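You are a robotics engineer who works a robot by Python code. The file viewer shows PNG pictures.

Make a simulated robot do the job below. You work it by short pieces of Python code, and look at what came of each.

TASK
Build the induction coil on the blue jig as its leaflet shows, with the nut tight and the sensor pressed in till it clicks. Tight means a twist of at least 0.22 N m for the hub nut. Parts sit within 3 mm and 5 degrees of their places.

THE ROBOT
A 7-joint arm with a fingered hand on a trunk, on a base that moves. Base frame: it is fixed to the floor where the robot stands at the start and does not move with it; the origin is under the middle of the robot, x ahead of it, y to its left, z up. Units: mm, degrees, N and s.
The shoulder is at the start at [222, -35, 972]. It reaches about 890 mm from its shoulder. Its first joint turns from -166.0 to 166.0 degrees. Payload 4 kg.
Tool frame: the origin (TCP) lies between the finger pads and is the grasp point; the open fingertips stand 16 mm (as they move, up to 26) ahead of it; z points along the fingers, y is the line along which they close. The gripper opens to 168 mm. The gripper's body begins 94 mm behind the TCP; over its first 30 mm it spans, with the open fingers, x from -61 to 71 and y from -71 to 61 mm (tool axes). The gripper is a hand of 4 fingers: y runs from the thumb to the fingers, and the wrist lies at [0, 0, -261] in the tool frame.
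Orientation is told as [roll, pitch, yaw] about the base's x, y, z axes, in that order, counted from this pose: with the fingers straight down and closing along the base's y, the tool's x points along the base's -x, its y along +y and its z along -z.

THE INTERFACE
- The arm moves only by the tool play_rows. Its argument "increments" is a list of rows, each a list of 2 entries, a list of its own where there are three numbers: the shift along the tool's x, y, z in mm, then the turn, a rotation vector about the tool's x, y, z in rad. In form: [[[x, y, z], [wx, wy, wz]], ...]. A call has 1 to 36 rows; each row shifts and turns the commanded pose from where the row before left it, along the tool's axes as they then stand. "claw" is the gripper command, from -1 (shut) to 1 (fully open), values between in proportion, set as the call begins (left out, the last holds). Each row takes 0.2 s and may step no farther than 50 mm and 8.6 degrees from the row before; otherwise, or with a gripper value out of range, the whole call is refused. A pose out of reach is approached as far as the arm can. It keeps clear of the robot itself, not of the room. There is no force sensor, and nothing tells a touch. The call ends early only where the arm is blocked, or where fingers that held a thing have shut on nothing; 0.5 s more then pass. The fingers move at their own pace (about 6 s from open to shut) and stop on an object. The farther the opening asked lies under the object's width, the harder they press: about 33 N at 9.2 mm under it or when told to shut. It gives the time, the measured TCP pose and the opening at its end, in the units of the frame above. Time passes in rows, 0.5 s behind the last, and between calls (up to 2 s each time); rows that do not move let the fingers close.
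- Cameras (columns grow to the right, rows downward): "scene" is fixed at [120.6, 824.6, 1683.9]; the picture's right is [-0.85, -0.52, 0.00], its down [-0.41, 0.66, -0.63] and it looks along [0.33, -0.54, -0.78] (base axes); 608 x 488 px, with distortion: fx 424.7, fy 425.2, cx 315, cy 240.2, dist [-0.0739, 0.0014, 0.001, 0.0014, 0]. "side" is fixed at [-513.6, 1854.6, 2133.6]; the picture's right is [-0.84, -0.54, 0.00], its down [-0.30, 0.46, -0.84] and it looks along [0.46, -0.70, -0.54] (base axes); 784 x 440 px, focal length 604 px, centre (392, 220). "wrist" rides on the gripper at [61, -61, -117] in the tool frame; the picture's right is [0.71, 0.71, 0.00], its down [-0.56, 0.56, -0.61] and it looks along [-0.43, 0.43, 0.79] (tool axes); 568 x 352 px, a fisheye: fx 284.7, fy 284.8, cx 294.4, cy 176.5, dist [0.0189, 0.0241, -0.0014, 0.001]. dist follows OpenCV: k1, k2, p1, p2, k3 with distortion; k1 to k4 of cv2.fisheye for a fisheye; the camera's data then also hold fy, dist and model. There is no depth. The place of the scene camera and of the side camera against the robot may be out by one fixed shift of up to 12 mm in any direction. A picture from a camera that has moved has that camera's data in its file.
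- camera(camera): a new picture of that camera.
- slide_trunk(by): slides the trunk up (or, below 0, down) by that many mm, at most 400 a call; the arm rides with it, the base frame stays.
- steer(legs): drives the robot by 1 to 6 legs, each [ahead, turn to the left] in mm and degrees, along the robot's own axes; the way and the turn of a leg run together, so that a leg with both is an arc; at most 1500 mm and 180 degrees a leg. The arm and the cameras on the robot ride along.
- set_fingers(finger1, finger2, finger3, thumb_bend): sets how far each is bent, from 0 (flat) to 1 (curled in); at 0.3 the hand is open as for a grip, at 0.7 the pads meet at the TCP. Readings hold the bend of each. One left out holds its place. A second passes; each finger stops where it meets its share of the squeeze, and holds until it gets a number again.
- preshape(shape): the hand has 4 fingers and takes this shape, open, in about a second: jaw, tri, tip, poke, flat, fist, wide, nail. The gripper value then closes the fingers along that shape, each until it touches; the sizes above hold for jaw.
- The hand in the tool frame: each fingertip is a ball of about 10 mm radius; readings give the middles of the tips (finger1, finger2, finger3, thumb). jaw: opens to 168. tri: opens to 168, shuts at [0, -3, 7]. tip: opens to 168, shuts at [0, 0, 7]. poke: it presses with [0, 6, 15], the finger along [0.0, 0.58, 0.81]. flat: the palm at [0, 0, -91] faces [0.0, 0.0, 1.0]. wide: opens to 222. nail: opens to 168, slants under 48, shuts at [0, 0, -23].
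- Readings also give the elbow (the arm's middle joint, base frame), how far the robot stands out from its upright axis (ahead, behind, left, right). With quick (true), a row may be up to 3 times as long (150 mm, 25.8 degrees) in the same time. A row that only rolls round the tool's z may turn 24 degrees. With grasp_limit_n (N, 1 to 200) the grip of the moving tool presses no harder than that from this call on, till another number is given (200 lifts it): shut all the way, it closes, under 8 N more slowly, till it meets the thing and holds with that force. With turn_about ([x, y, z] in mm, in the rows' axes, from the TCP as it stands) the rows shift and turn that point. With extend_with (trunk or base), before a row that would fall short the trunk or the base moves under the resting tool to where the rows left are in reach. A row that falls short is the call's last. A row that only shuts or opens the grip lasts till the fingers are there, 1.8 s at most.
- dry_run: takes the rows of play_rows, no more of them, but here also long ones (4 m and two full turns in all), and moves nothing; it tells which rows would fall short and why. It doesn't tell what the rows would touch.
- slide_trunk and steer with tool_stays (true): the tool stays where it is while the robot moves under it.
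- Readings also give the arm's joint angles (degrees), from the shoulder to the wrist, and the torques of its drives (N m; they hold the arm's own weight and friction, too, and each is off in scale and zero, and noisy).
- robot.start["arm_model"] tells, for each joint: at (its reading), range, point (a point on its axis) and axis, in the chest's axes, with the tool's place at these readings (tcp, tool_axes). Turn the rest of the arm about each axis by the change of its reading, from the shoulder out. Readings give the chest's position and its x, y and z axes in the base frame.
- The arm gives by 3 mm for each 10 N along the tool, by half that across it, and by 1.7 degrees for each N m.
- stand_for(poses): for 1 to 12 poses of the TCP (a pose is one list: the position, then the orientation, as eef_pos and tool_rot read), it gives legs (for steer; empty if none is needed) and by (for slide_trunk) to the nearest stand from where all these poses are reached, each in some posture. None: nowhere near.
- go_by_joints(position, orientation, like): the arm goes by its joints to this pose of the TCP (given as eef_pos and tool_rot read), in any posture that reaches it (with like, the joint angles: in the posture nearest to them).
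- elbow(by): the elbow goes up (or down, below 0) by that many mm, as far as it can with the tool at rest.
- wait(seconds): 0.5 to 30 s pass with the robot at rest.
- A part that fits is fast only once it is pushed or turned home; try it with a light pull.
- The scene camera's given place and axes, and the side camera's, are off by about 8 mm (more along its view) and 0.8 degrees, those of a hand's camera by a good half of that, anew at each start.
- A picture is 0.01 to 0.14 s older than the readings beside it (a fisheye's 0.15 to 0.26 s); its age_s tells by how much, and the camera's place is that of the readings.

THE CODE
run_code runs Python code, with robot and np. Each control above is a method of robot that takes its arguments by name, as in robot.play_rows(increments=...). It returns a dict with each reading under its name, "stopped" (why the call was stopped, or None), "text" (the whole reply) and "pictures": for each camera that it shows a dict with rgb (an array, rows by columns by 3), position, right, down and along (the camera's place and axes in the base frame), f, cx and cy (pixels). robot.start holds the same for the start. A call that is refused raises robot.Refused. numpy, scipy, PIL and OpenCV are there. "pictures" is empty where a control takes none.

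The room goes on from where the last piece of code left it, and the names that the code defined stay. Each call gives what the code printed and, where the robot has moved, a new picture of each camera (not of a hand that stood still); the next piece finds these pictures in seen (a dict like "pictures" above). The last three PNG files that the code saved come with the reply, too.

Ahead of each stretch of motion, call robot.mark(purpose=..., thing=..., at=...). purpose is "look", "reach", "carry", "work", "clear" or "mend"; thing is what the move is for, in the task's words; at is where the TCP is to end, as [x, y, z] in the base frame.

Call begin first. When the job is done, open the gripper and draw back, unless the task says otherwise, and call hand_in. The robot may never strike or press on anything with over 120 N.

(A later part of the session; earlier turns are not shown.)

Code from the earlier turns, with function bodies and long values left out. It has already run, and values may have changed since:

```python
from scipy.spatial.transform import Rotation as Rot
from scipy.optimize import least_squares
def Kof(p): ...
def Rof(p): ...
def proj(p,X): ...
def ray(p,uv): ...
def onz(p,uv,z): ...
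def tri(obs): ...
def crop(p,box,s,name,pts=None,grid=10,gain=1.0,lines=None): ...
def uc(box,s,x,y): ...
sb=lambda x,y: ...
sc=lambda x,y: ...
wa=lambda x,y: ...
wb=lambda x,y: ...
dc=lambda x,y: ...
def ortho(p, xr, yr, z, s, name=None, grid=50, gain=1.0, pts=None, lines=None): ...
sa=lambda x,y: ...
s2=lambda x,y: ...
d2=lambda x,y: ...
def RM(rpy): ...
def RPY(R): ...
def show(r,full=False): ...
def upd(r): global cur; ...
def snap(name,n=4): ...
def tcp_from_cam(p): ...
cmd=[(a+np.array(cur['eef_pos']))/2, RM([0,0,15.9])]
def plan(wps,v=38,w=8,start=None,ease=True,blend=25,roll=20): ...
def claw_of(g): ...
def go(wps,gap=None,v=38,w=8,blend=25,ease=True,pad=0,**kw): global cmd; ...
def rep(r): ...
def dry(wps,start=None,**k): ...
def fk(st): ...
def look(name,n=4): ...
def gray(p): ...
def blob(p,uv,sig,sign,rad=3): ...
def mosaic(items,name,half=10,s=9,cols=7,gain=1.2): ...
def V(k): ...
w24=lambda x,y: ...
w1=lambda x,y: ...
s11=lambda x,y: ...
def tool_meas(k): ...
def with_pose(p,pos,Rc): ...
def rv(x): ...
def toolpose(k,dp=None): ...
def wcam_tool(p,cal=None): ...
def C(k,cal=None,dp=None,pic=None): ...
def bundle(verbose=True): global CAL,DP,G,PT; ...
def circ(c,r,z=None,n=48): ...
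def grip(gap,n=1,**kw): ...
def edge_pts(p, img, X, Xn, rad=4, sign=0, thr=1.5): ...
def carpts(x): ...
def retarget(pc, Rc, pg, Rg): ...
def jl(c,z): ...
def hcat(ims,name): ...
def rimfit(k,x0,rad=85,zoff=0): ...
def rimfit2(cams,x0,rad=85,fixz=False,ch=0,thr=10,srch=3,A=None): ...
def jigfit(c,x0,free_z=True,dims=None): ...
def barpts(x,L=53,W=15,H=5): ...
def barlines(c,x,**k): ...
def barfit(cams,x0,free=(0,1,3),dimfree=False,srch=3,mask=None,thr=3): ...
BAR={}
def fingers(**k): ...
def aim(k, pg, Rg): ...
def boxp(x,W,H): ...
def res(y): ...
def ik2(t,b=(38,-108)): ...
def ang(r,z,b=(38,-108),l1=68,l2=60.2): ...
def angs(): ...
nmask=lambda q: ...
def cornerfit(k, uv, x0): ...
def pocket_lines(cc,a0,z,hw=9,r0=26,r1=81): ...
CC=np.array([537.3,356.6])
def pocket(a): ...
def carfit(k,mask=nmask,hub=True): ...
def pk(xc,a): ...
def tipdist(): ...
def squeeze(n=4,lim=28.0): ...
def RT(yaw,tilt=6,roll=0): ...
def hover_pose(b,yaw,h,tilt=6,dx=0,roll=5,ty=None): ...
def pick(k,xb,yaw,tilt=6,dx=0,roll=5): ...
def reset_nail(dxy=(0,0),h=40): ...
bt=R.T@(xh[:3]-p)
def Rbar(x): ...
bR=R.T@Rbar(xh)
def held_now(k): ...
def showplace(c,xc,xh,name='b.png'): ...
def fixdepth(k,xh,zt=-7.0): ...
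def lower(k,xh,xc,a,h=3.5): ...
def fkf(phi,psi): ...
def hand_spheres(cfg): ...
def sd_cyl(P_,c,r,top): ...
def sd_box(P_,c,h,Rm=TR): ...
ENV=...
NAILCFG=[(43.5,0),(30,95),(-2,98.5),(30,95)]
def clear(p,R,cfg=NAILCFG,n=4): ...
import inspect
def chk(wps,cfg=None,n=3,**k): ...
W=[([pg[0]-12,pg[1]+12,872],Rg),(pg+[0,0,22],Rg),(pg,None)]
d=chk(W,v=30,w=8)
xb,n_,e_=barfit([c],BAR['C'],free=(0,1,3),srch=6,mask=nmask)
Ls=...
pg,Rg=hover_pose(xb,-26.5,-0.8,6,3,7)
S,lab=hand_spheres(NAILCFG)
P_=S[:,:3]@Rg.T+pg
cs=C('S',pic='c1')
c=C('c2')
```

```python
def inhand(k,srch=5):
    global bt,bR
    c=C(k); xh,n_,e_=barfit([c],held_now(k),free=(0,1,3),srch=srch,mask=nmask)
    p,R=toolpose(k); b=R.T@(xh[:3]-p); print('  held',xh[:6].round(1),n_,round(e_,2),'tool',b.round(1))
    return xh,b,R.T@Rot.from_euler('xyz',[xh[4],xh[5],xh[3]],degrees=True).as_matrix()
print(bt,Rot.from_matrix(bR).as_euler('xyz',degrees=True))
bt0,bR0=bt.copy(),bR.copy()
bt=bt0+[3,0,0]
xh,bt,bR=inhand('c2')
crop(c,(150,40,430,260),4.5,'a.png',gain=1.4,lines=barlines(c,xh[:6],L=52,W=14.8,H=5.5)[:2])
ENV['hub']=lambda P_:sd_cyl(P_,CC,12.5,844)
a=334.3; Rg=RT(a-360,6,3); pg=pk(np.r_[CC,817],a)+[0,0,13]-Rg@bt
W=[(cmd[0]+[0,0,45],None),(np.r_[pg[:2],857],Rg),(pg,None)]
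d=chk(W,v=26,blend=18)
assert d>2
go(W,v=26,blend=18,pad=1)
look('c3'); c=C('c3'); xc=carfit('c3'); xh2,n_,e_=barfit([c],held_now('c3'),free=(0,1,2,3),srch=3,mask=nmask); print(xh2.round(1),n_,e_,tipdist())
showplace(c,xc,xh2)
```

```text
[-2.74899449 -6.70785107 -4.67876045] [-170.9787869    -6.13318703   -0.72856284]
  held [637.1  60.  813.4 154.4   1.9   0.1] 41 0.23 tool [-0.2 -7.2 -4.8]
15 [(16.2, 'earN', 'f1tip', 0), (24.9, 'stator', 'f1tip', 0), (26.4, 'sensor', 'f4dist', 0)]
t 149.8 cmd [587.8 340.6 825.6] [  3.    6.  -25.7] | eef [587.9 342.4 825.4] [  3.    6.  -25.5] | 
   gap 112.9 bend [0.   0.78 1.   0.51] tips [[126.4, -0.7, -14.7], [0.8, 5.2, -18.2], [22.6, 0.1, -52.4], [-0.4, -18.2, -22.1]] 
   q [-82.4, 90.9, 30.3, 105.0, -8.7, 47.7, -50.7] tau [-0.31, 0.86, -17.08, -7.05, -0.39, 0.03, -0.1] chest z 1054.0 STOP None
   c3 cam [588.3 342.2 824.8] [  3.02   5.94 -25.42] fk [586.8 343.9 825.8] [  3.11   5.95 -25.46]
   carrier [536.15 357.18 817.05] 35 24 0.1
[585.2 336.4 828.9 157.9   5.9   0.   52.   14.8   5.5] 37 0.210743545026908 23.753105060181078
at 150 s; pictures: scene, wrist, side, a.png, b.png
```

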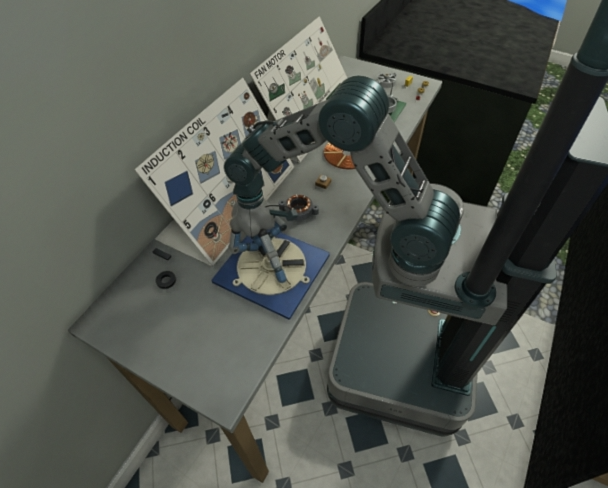

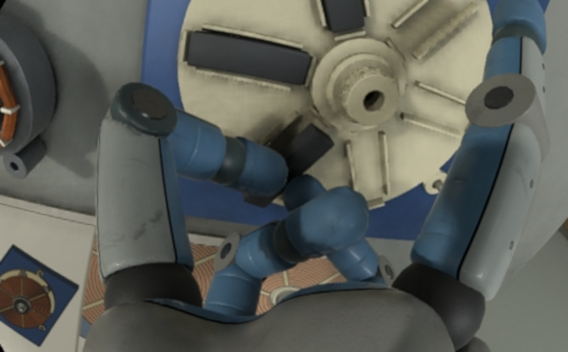

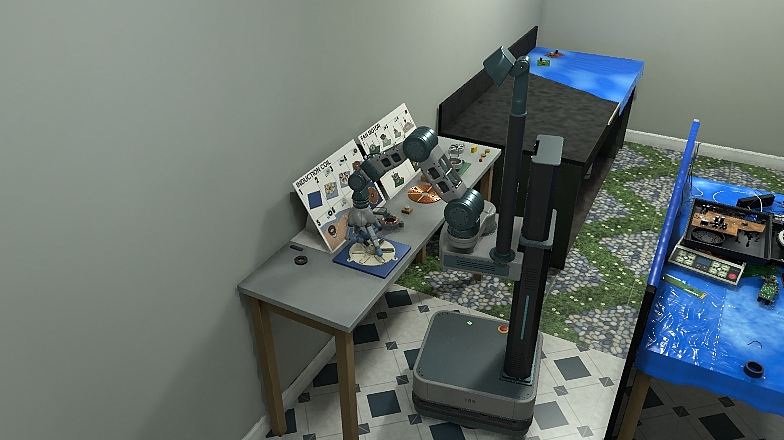

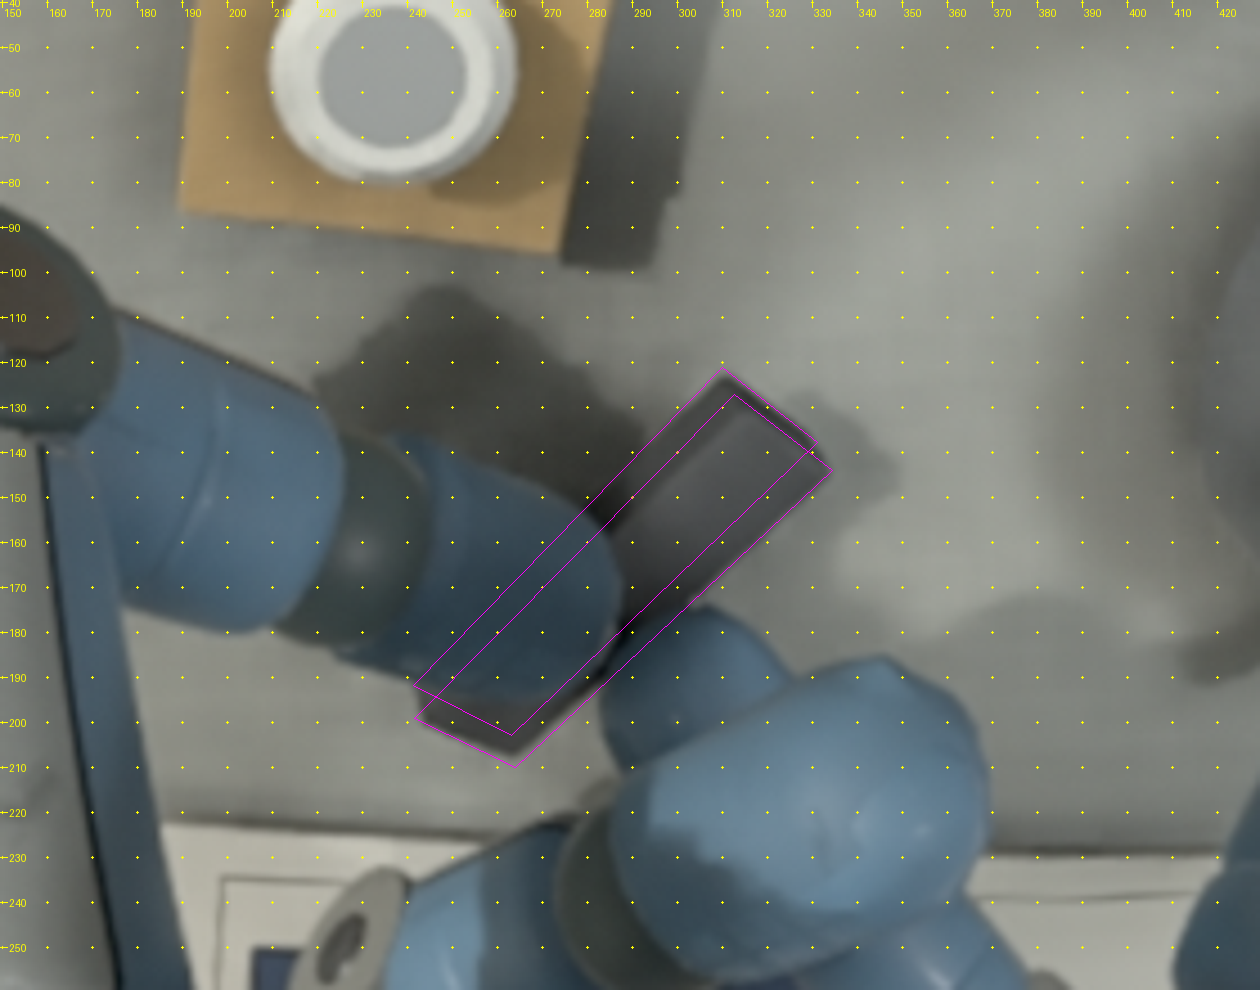

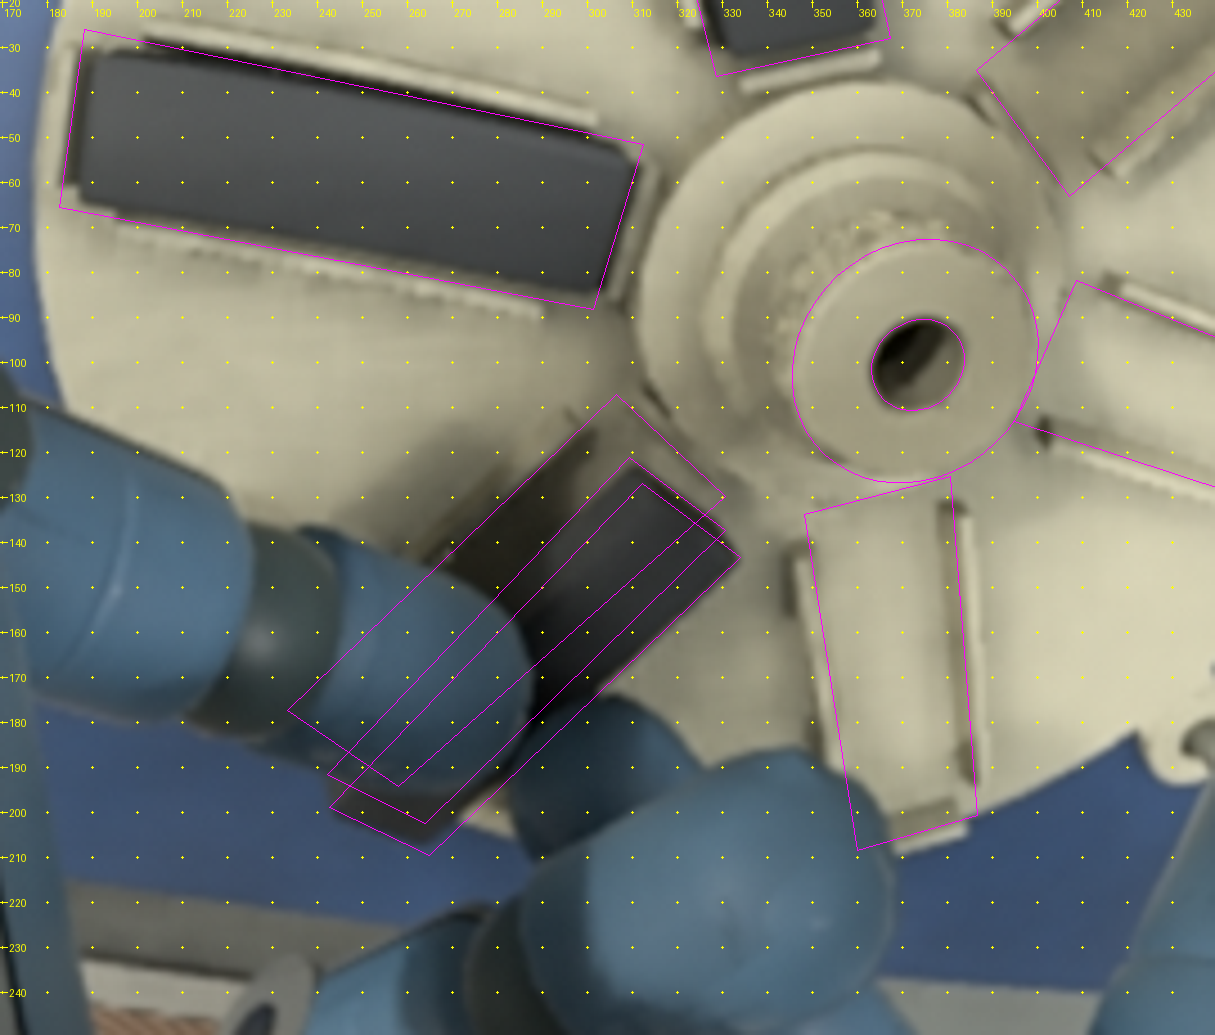

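```python
xh2[3]-=1.0
lower('c3',xh2,xc,a)
look('c4'); c=C('c4'); xc=carfit('c4'); xh3,n_,e_=barfit([c],held_now('c4'),free=(0,1,2,3),srch=3,mask=nmask); print(xh3.round(1),n_,e_,tipdist())
x,b=fixdepth('c4',xh3); print(x.round(1),pk(xc,a).round(1))
showplace(c,xc,xh3)
```

```text
in hand [ 1.2 -8.3 -7. ] corr [  0.9  -1.6 -11.5] -2.6
t 151.3 cmd [588.7 339.  814.1] [  3.     6.   -28.26] | eef [588.  340.5 816.5] [  3.1   5.9 -28.4] | 
   gap 113.0 bend [0.   0.78 1.   0.51] tips [[126.4, -0.7, -14.7], [0.8, 5.2, -18.2], [22.6, 0.1, -52.4], [-0.4, -18.2, -22.1]] 
   q [-82.2, 91.1, 31.3, 105.7, -8.5, 45.7, -48.5] tau [0.46, 0.42, -14.12, -5.82, 0.02, -0.08, -0.07] chest z 1054.1 STOP None
   c4 cam [588.5 340.2 816.2] [  3.11   5.92 -28.33] fk [587.6 341.3 816.4] [  3.1    5.87 -28.4 ]
   carrier [536.76 357.36 817.35] 28 24 0.1
[584.8 334.3 820.  158.5   5.9   0.1  52.   14.8   5.5] 39 0.2657823287958388 23.753105060181078
[582.9 333.5 823.  158.5   5.9   0.1] [584.6 334.3 817.4]
at 151 s; pictures: scene, wrist, side, b.png
```

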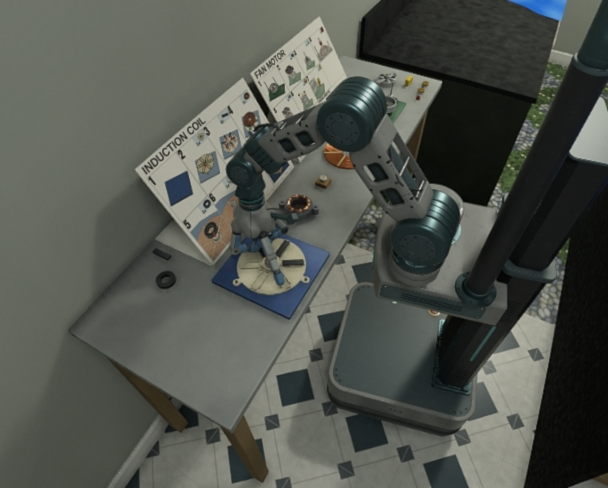

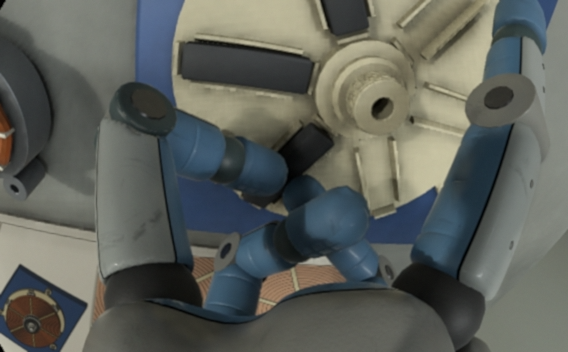

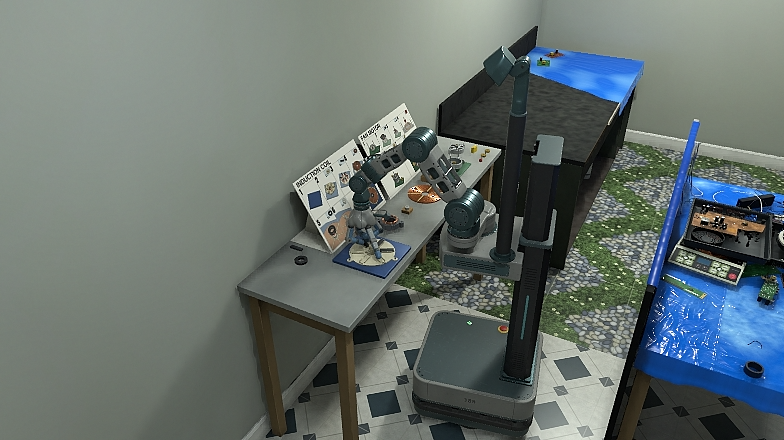

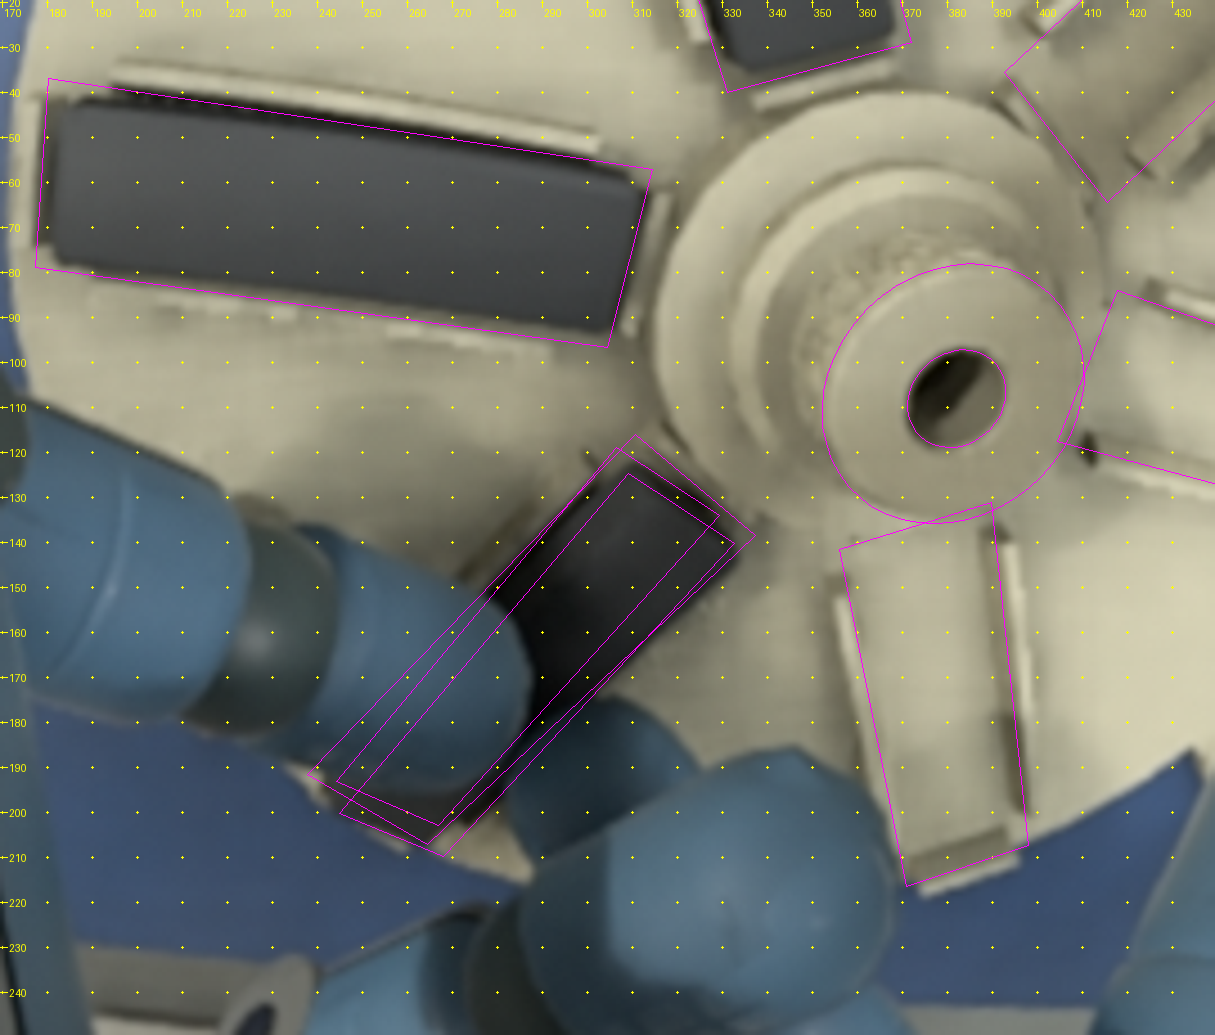

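```python
W=[(cmd[0]+[0,0,12],None),(cmd[0]+[-24,6,50],None),(cmd[0]+[-42,-12,84],None)]
robot.mark(purpose='clear',thing='ferrite bar',at=W[-1][0].round(1).tolist())
go(W,gap=17,v=24,blend=8,grasp_limit_n=45)
look('c5'); c=C('c5'); crop(c,(100,0,480,250),3.4,'a.png',gain=1.2,grid=20)
crop(C('d1'),(0,0,568,352),2.4,'b.png',gain=1.3,grid=20,pts=proj(C('d1'),BAR['F'][:3]))
ortho(C('S'),(430,800),(-700,-150),801,2.4,'c.png',gain=1.3)
```

```text
t 153.0 cmd [546.7 327.  898.1] [  3.     6.   -28.26] | eef [549.  327.8 897.6] [  3.2   6.  -28.3] | 
   gap 16.8 bend [0.05 0.73 0.05 0.51] tips [[124.0, 0.3, -12.4], [0.2, 17.8, -22.7], [-122.8, 0.1, -11.7], [0.3, -18.3, -22.9]] 
   q [-84.5, 95.1, 14.8, 111.7, -10.7, 56.2, -47.4] tau [0.58, -0.39, -13.34, -8.41, -0.31, 0.17, -0.04] chest z 1054.0 STOP None
   c5 cam [548.5 328.4 897.6] [  3.19   5.86 -28.36] fk [547.1 328.9 898.8] [  3.18   5.91 -28.39]
at 153 s; pictures: scene, wrist, side, a.png, b.png, c.png
```

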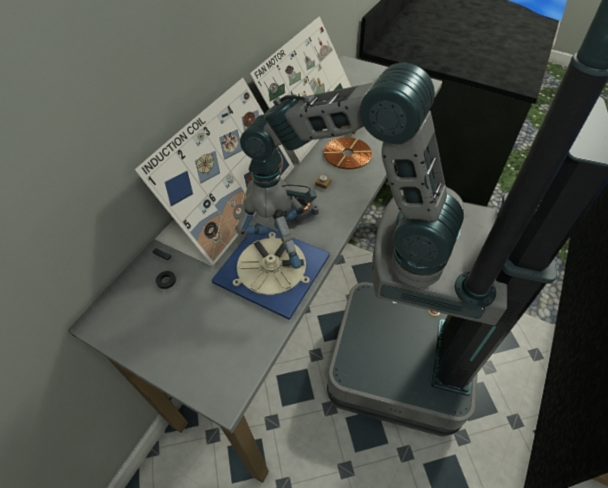

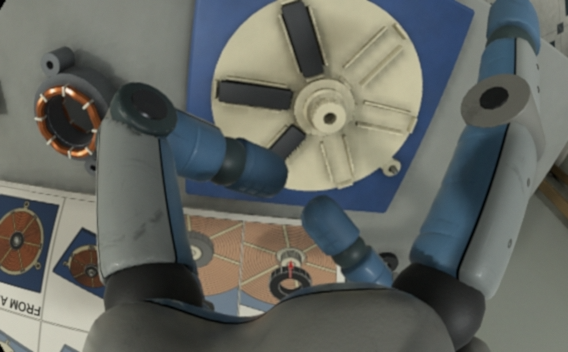

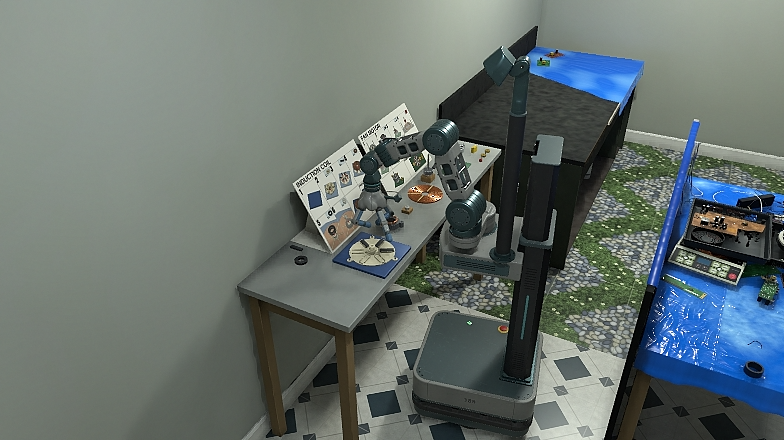

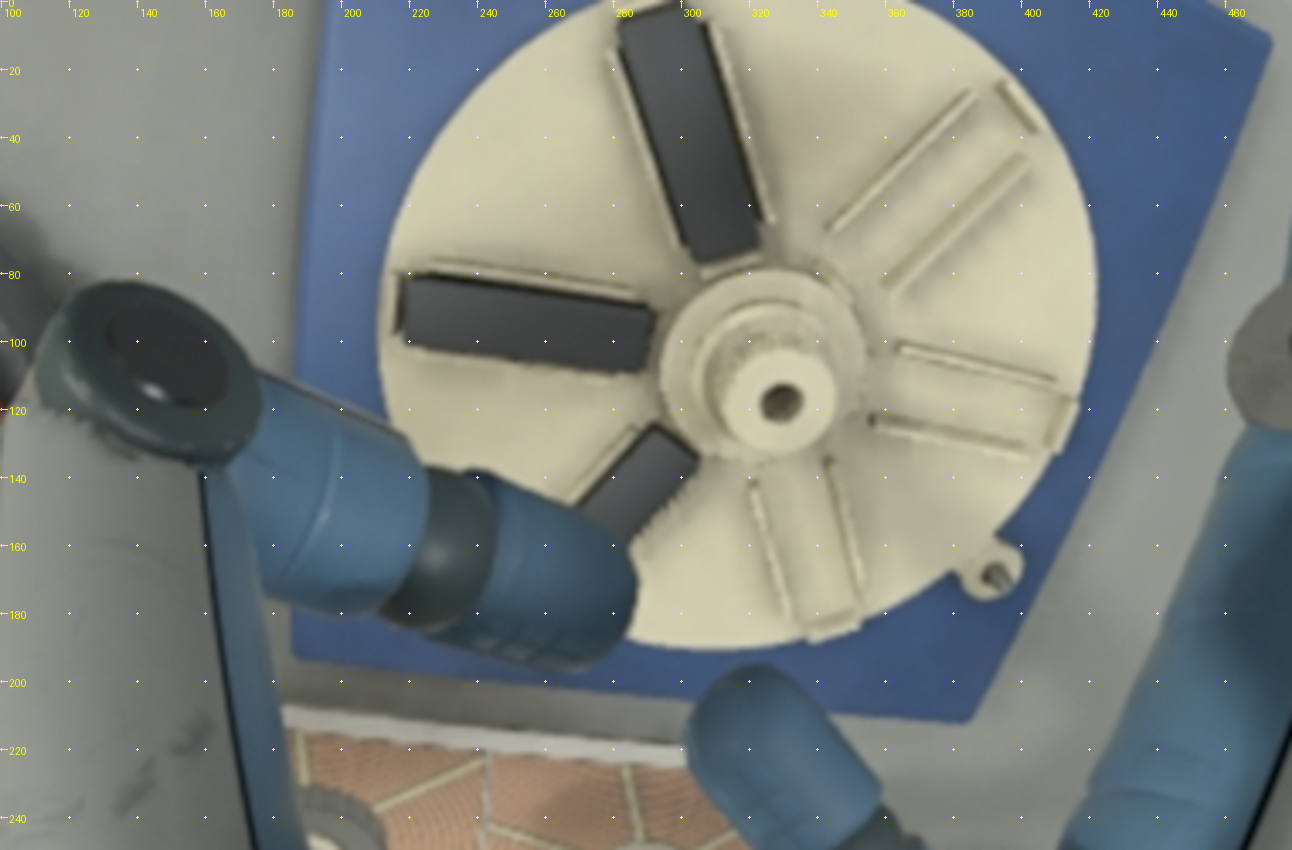

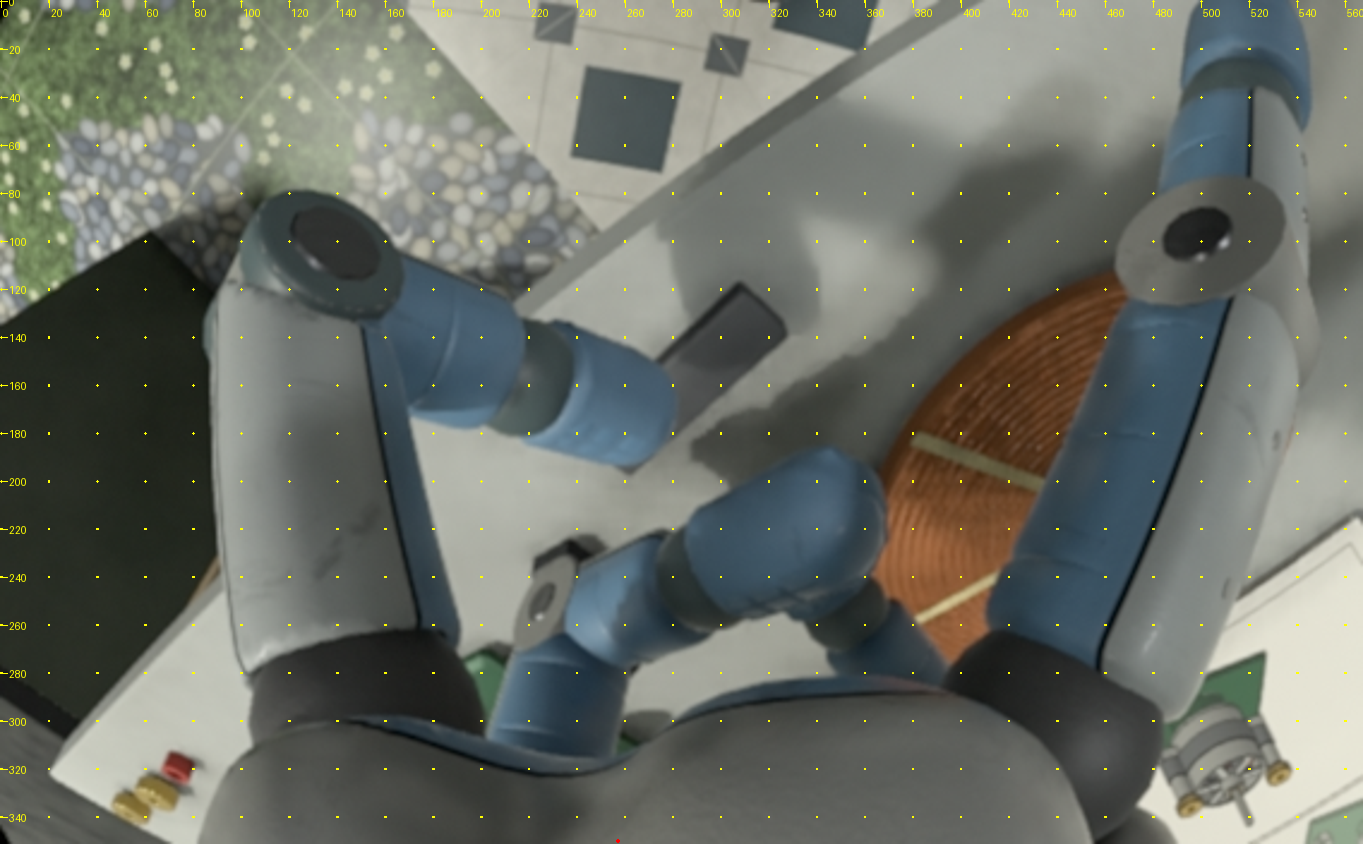

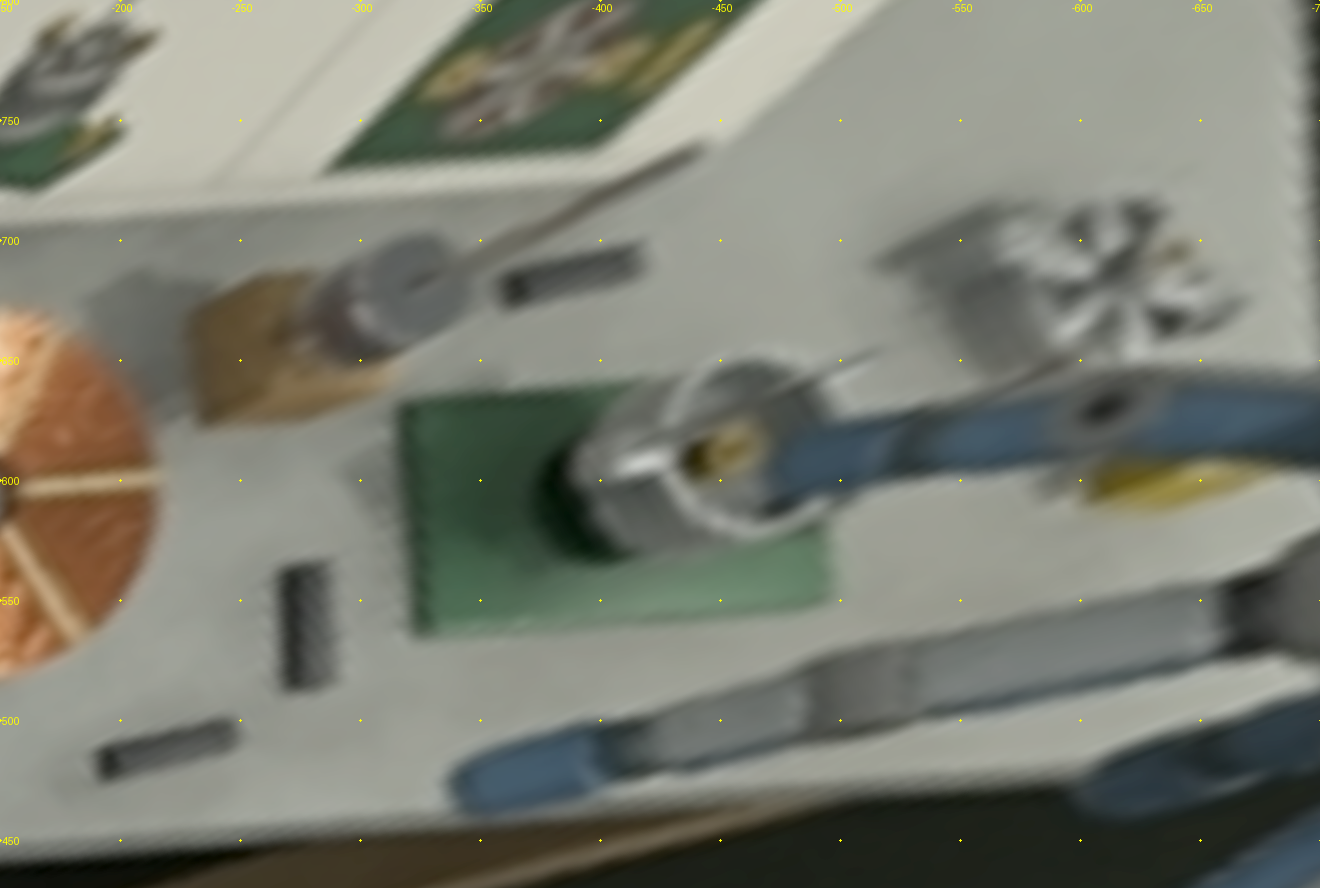

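```python
ENV['gjig']=lambda P_:sd_box(P_,np.array([589,-398,806.5]),np.array([49,81,5.5]))
ENV['housing']=lambda P_:sd_cyl(P_,[588,-399],44,862)
ENV['rods']=lambda P_:np.minimum(sd_cyl(P_,[585,-353],7,925),sd_cyl(P_,[592,-445],7,925))
ENV['rblock']=lambda P_:sd_box(P_,np.array([648,-252,815]),np.array([25,25,14]))
ENV['rotor']=lambda P_:np.minimum(sd_cyl(P_,[649,-254],26,855),sd_cyl(P_,[649,-254],6,935))
for yaw,dx in((4,0),(-2,-2),(-4,-3)): print(yaw,dx,clear(*hover_pose(BAR['E'],yaw,-0.8,7,dx,7)))
pg,Rg=hover_pose(BAR['E'],-3,22,7,-2,7)
W=[([585,120,893],RT(-18,6,5)),([pg[0]+8,pg[1]+50,850],Rg),(pg+[0,0,14],Rg),(pg,None)]
d=chk(W,v=40,blend=90)
assert d>2
robot.mark(purpose='reach',thing='ferrite bar',at=(pg-[0,0,23]).round(1).tolist())
fingers(finger1=0.0,finger3=1.0)
go(W,v=40,blend=90,pad=1)
look('e1')
c=C('e1'); xb,n_,e_=barfit([c],BAR['E'],free=(0,1,3),srch=6,mask=nmask); print(xb.round(1),n_,e_)
crop(c,(0,0,568,352),2.4,'a.png',lines=barlines(c,xb[:6],L=52,W=14.8,H=5.5)[:2],grid=20,gain=1.2)
```

```text
4 0 [(-2.4, 'gjig', 'f4dist'), (9.7, 'housing', 'f4prox'), (20.0, 'rods', 'f4prox'), (27.8, 'coil', 'f2dist')]
-2 -2 [(-2.0, 'gjig', 'f4dist'), (16.1, 'housing', 'f4prox'), (24.4, 'rods', 'body-145'), (27.0, 'coil', 'f2dist')]
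-4 -3 [(-1.7, 'gjig', 'f4dist'), (18.9, 'housing', 'f4prox'), (24.8, 'rods', 'body-145'), (26.8, 'coil', 'f2dist')]
17 [(17.1, 'housing', 'f4prox', 16), (19.7, 'gjig', 'f4dist', 16), (26.1, 'rods', 'f4prox', 16)]
t 154.3 cmd [546.7 327.  898.1] [  3.     6.   -28.26] | eef [548.8 328.3 897.5] [  3.1   5.9 -28.4] | 
   gap 112.7 bend [0.   0.73 0.41 0.51] tips [[125.8, 0.3, -14.8], [0.2, 17.8, -22.7], [-67.1, 0.1, 14.5], [0.3, -18.3, -22.9]] 
   q [-84.5, 95.0, 14.8, 111.7, -10.7, 56.2, -47.3] tau [0.19, 0.23, -13.54, -8.07, -0.29, 0.07, -0.08] chest z 1054.0 STOP None
t 158.3 cmd [ 533.2 -270.6  812.5] [ 7.  7. -3.] | eef [ 533.5 -269.4  811.4] [ 6.9  6.9 -2.8] | 
   gap 112.7 bend [0.   0.73 1.   0.51] tips [[125.8, 0.3, -14.8], [0.2, 17.8, -22.7], [23.1, 0.4, -52.1], [0.3, -18.3, -22.9]] 
   q [-14.8, 99.1, 56.9, 59.9, 10.9, 72.0, -165.2] tau [-0.17, 0.9, -23.15, -8.19, 0.01, 0.06, -0.03] chest z 1052.5 STOP None
   e1 cam [ 533.6 -269.7  811.9] [ 7.    6.84 -2.92] fk [ 534.2 -269.6  812.2] [ 6.86  6.86 -2.91]
[ 543.5 -266.3  801.    39.3    0.     0.    52.    14.8    5.5] 19 1.4311023192132564
at 158 s; pictures: scene, wrist, side, a.png
```

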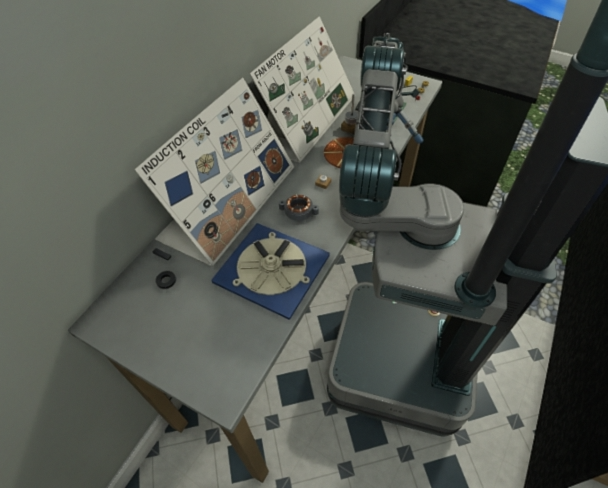

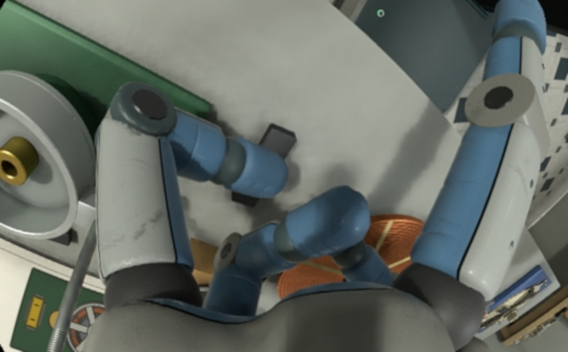

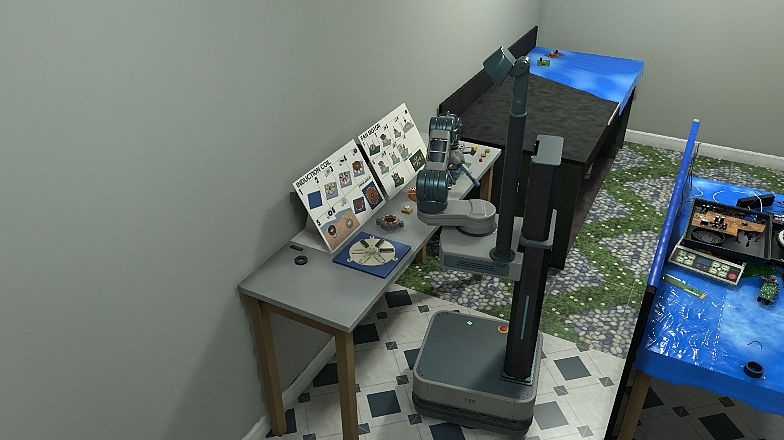

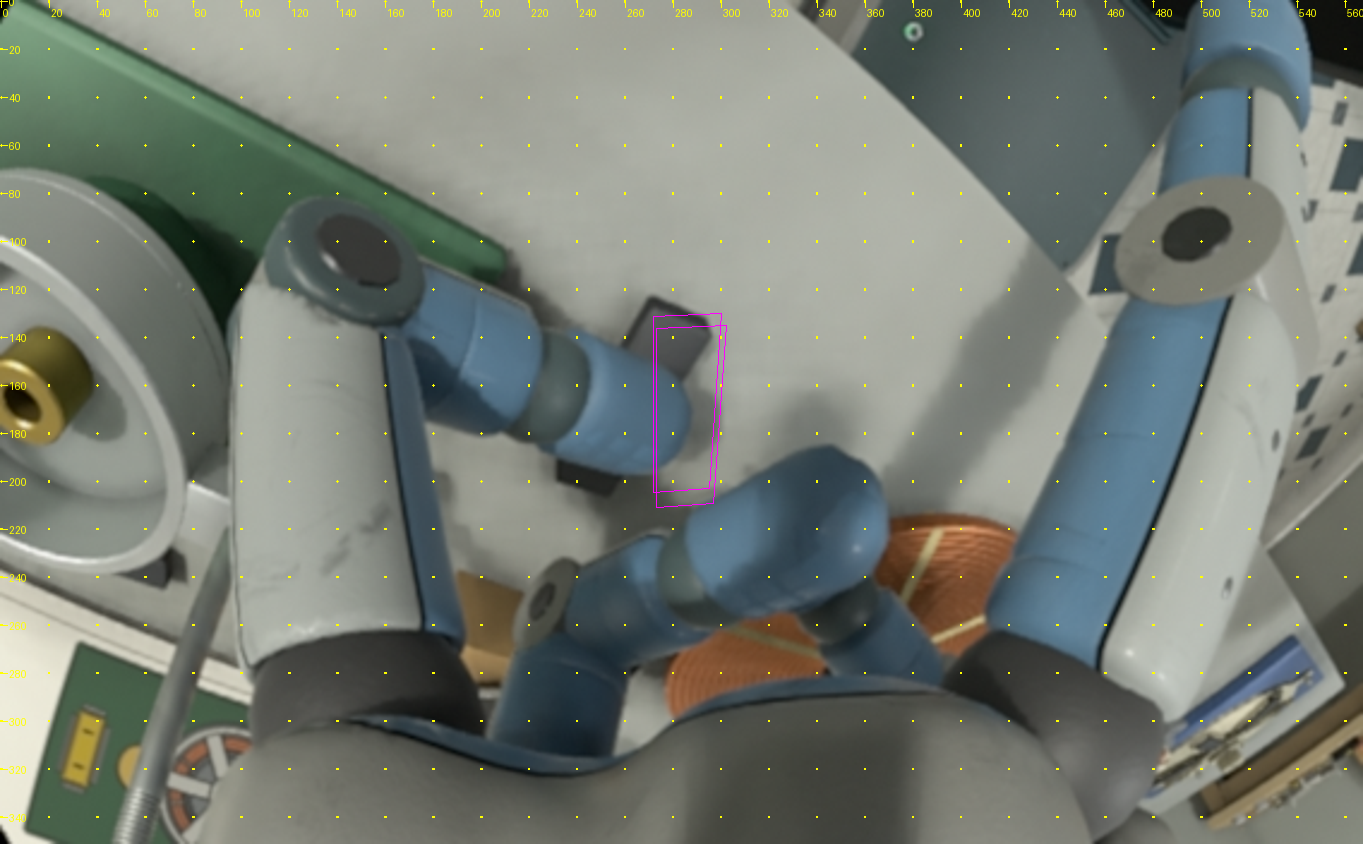

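```python
P4=[onz(c,(271,123),801),onz(c,(296,139),806.5),onz(c,(255,206),806.5),onz(c,(231,200),806.5)]
print(np.round(P4,1)); m=np.mean(P4,0)
xb,n_,e_=barfit([c],[m[0],m[1],801,4],free=(0,1,3),srch=3,mask=nmask); print(xb.round(1),n_,e_)
print('jig corner',onz(c,(210,102),801),onz(c,(209,116),811),onz(c,(209,116),813),onz(c,(60,24),801))
print('coil',[onz(c,uv,806).round(1) for uv in((278,285),(400,215),(420,221),(300,260))])
print('F',onz(c,(70,245),806.5),onz(c,(72,228),801),'leaf2',onz(c,(0,243),801),onz(c,(96,279),801),'block',onz(c,(191,238),801))
print(robot.start['arm_model'])
crop(c,(150,60,400,260),5,'a.png',lines=barlines(c,xb[:6],L=52,W=14.8,H=5.5)[:2],grid=10,gain=1.2)
```

```text
[[ 524.7 -291.9  801. ]
 [ 522.2 -278.1  806.5]
 [ 571.  -267.2  806.5]
 [ 575.  -281.6  806.5]]
[ 548.4 -279.8  801.    11.7    0.     0.    52.    14.8    5.5] 34 0.14412359051648055
jig corner [ 533.32801614 -323.07172794  801.        ] [ 535.27934481 -321.16548127  811.        ] [ 534.36739201 -321.53491456  813.        ] [ 540.23464558 -405.50767127  801.        ]
coil [array([ 635.2, -195.9,  806. ]), array([ 522.5, -173.8,  806. ]), array([ 516.5, -150.6,  806. ]), array([ 598.3, -204.6,  806. ])]
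F [ 683.76992868 -357.04998237  806.5       ] [ 670.28978259 -359.9802339   801.        ] leaf2 [ 742.34650001 -419.64707561  801.        ] [ 728.36207728 -327.31834494  801.        ] block [ 624.70637331 -282.31369191  801.        ]
{'at': [12.09, 18.31, -34.74, 124.92, -9.22, 89.82, -111.18], 'range': [[-164.0, 164.0], [-135.0, 135.0], [-84.0, 118.0], [2.0, 147.0], [-84.0, 84.0], [-115.0, 115.0], [-172.0, 172.0]], 'point': [[60.0, 0.0, -159.7], [222.3, -34.8, -79.7], [222.3, -34.8, 0.1], [118.9, 25.9, 236.1], [301.4, -81.2, 271.4], [371.2, -108.3, 271.1], [371.3, -108.2, 201.1]], 'axis': [[0.0, 0.0, -1.0], [0.0, 0.0, -1.0], [0.506, 0.8625, 0.0], [0.506, 0.8625, 0.0], [-0.0026, 0.0016, -1.0], [0.3613, 0.9325, 0.0005], [0.0003, 0.0005, -1.0]], 'slides': [False, False, False, False, False, False, False], 'tcp': [371.3, -108.1, 10.4], 'tool_axes': [[-1.0, 0.0, -0.0003], [0.0, 1.0, 0.0005], [0.0003, 0.0005, -1.0]]}
at 158 s; pictures: a.png
```

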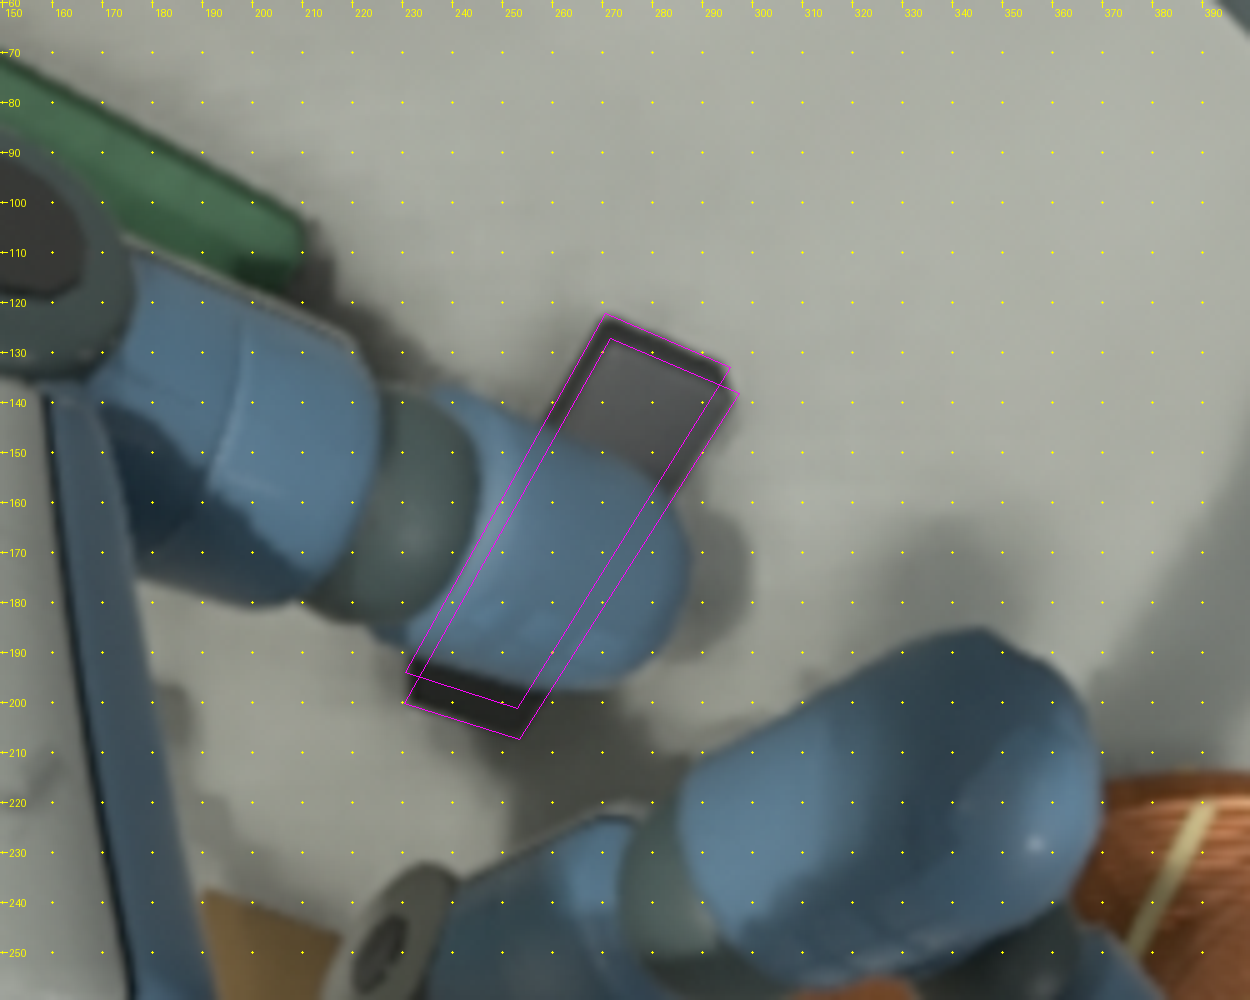

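```python
BAR['E']=xb[:4].copy()
for z in (835,845,855): print(z,onz(c,(9,166),z).round(1))
cs=C('S'); 
print('tri bush',tri([c,cs],[(9,166),proj(cs,np.array([614,-457,801.]))]) if True else '')
rim=[(0,96),(20,107),(40,128),(60,160),(75,195),(76,220),(65,234),(45,239),(20,236),(0,229)]
for z in (850,856,862,868):
    P_=np.array([onz(c,uv,z) for uv in rim]); s=least_squares(lambda x:np.hypot(*(P_[:,:2]-x[:2]).T)-x[2],[588,-399,40]); print(z,s.x.round(1),np.abs(s.fun).max().round(1))
bot=[(0,71),(20,69),(40,76),(60,91),(80,118),(93,150)]
for z in (815,822,830):
    P_=np.array([onz(c,uv,z) for uv in bot]); s=least_squares(lambda x:np.hypot(*(P_[:,:2]-x[:2]).T)-x[2],[588,-399,40]); print(z,s.x.round(1),np.abs(s.fun).max().round(1))
for z in (860,880,900,920): print(z,onz(c,(96,228),z).round(1),onz(c,(54,345),z).round(1))
print(c['position'])
crop(c,(0,40,200,352),4,'a.png',gain=1.3)
```

```text
835 [ 599.4 -395.6  835. ]
845 [ 586.9 -390.   845. ]
855 [ 574.4 -384.5  855. ]
Traceback (most recent call last):
  File "code92", line 5, in <module>
    print('tri bush',tri([c,cs],[(9,166),proj(cs,np.array([614,-457,801.]))]) if True else '')
                     ~~~^^^^^^^^^^^^^^^^^^^^^^^^^^^^^^^^^^^^^^^^^^^^^^^^^^^^^
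TypeError: tri() takes 1 positional argument but 2 were given
at 158 s; pictures: none, as the robot has not moved
```

```python
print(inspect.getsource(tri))
print('tri bush',tri([(c,(9,166)),(cs,proj(cs,np.array([614,-457,801.])))]))
rim=[(0,96),(20,107),(40,128),(60,160),(75,195),(76,220),(65,234),(45,239),(20,236),(0,229)]
for z in (844,850,856,862):
    P_=np.array([onz(c,uv,z) for uv in rim]); s=least_squares(lambda x:np.hypot(*(P_[:,:2]-x[:2]).T)-x[2],[588,-399,40]); print(z,s.x.round(1),np.abs(s.fun).max().round(1))
bot=[(0,71),(20,69),(40,76),(60,91),(80,118),(93,150)]
for z in (815,822,830):
    P_=np.array([onz(c,uv,z) for uv in bot]); s=least_squares(lambda x:np.hypot(*(P_[:,:2]-x[:2]).T)-x[2],[588,-399,40]); print(z,s.x.round(1),np.abs(s.fun).max().round(1))
for z in (840,860,880,900,920): print(z,onz(c,(96,228),z).round(1),onz(c,(54,345),z).round(1))
print(c['position'])
crop(c,(0,40,200,352),4,'a.png',gain=1.3)
```

```text
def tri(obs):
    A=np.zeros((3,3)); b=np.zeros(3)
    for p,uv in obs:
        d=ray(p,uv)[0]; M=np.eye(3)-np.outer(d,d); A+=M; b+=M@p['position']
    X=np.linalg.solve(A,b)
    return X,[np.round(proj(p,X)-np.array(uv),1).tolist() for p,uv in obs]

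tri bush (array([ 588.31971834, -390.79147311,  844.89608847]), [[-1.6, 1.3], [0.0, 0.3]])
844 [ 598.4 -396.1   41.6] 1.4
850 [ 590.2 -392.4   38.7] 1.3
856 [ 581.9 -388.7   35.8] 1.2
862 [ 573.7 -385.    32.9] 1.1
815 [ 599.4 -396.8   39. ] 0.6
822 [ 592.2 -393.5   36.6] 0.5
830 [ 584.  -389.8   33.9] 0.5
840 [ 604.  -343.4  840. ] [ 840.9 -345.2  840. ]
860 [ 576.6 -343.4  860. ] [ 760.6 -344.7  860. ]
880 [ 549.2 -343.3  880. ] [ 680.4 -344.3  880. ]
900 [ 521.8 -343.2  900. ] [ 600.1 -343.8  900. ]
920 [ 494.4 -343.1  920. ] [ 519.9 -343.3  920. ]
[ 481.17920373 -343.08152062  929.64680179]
at 158 s; pictures: a.png
```

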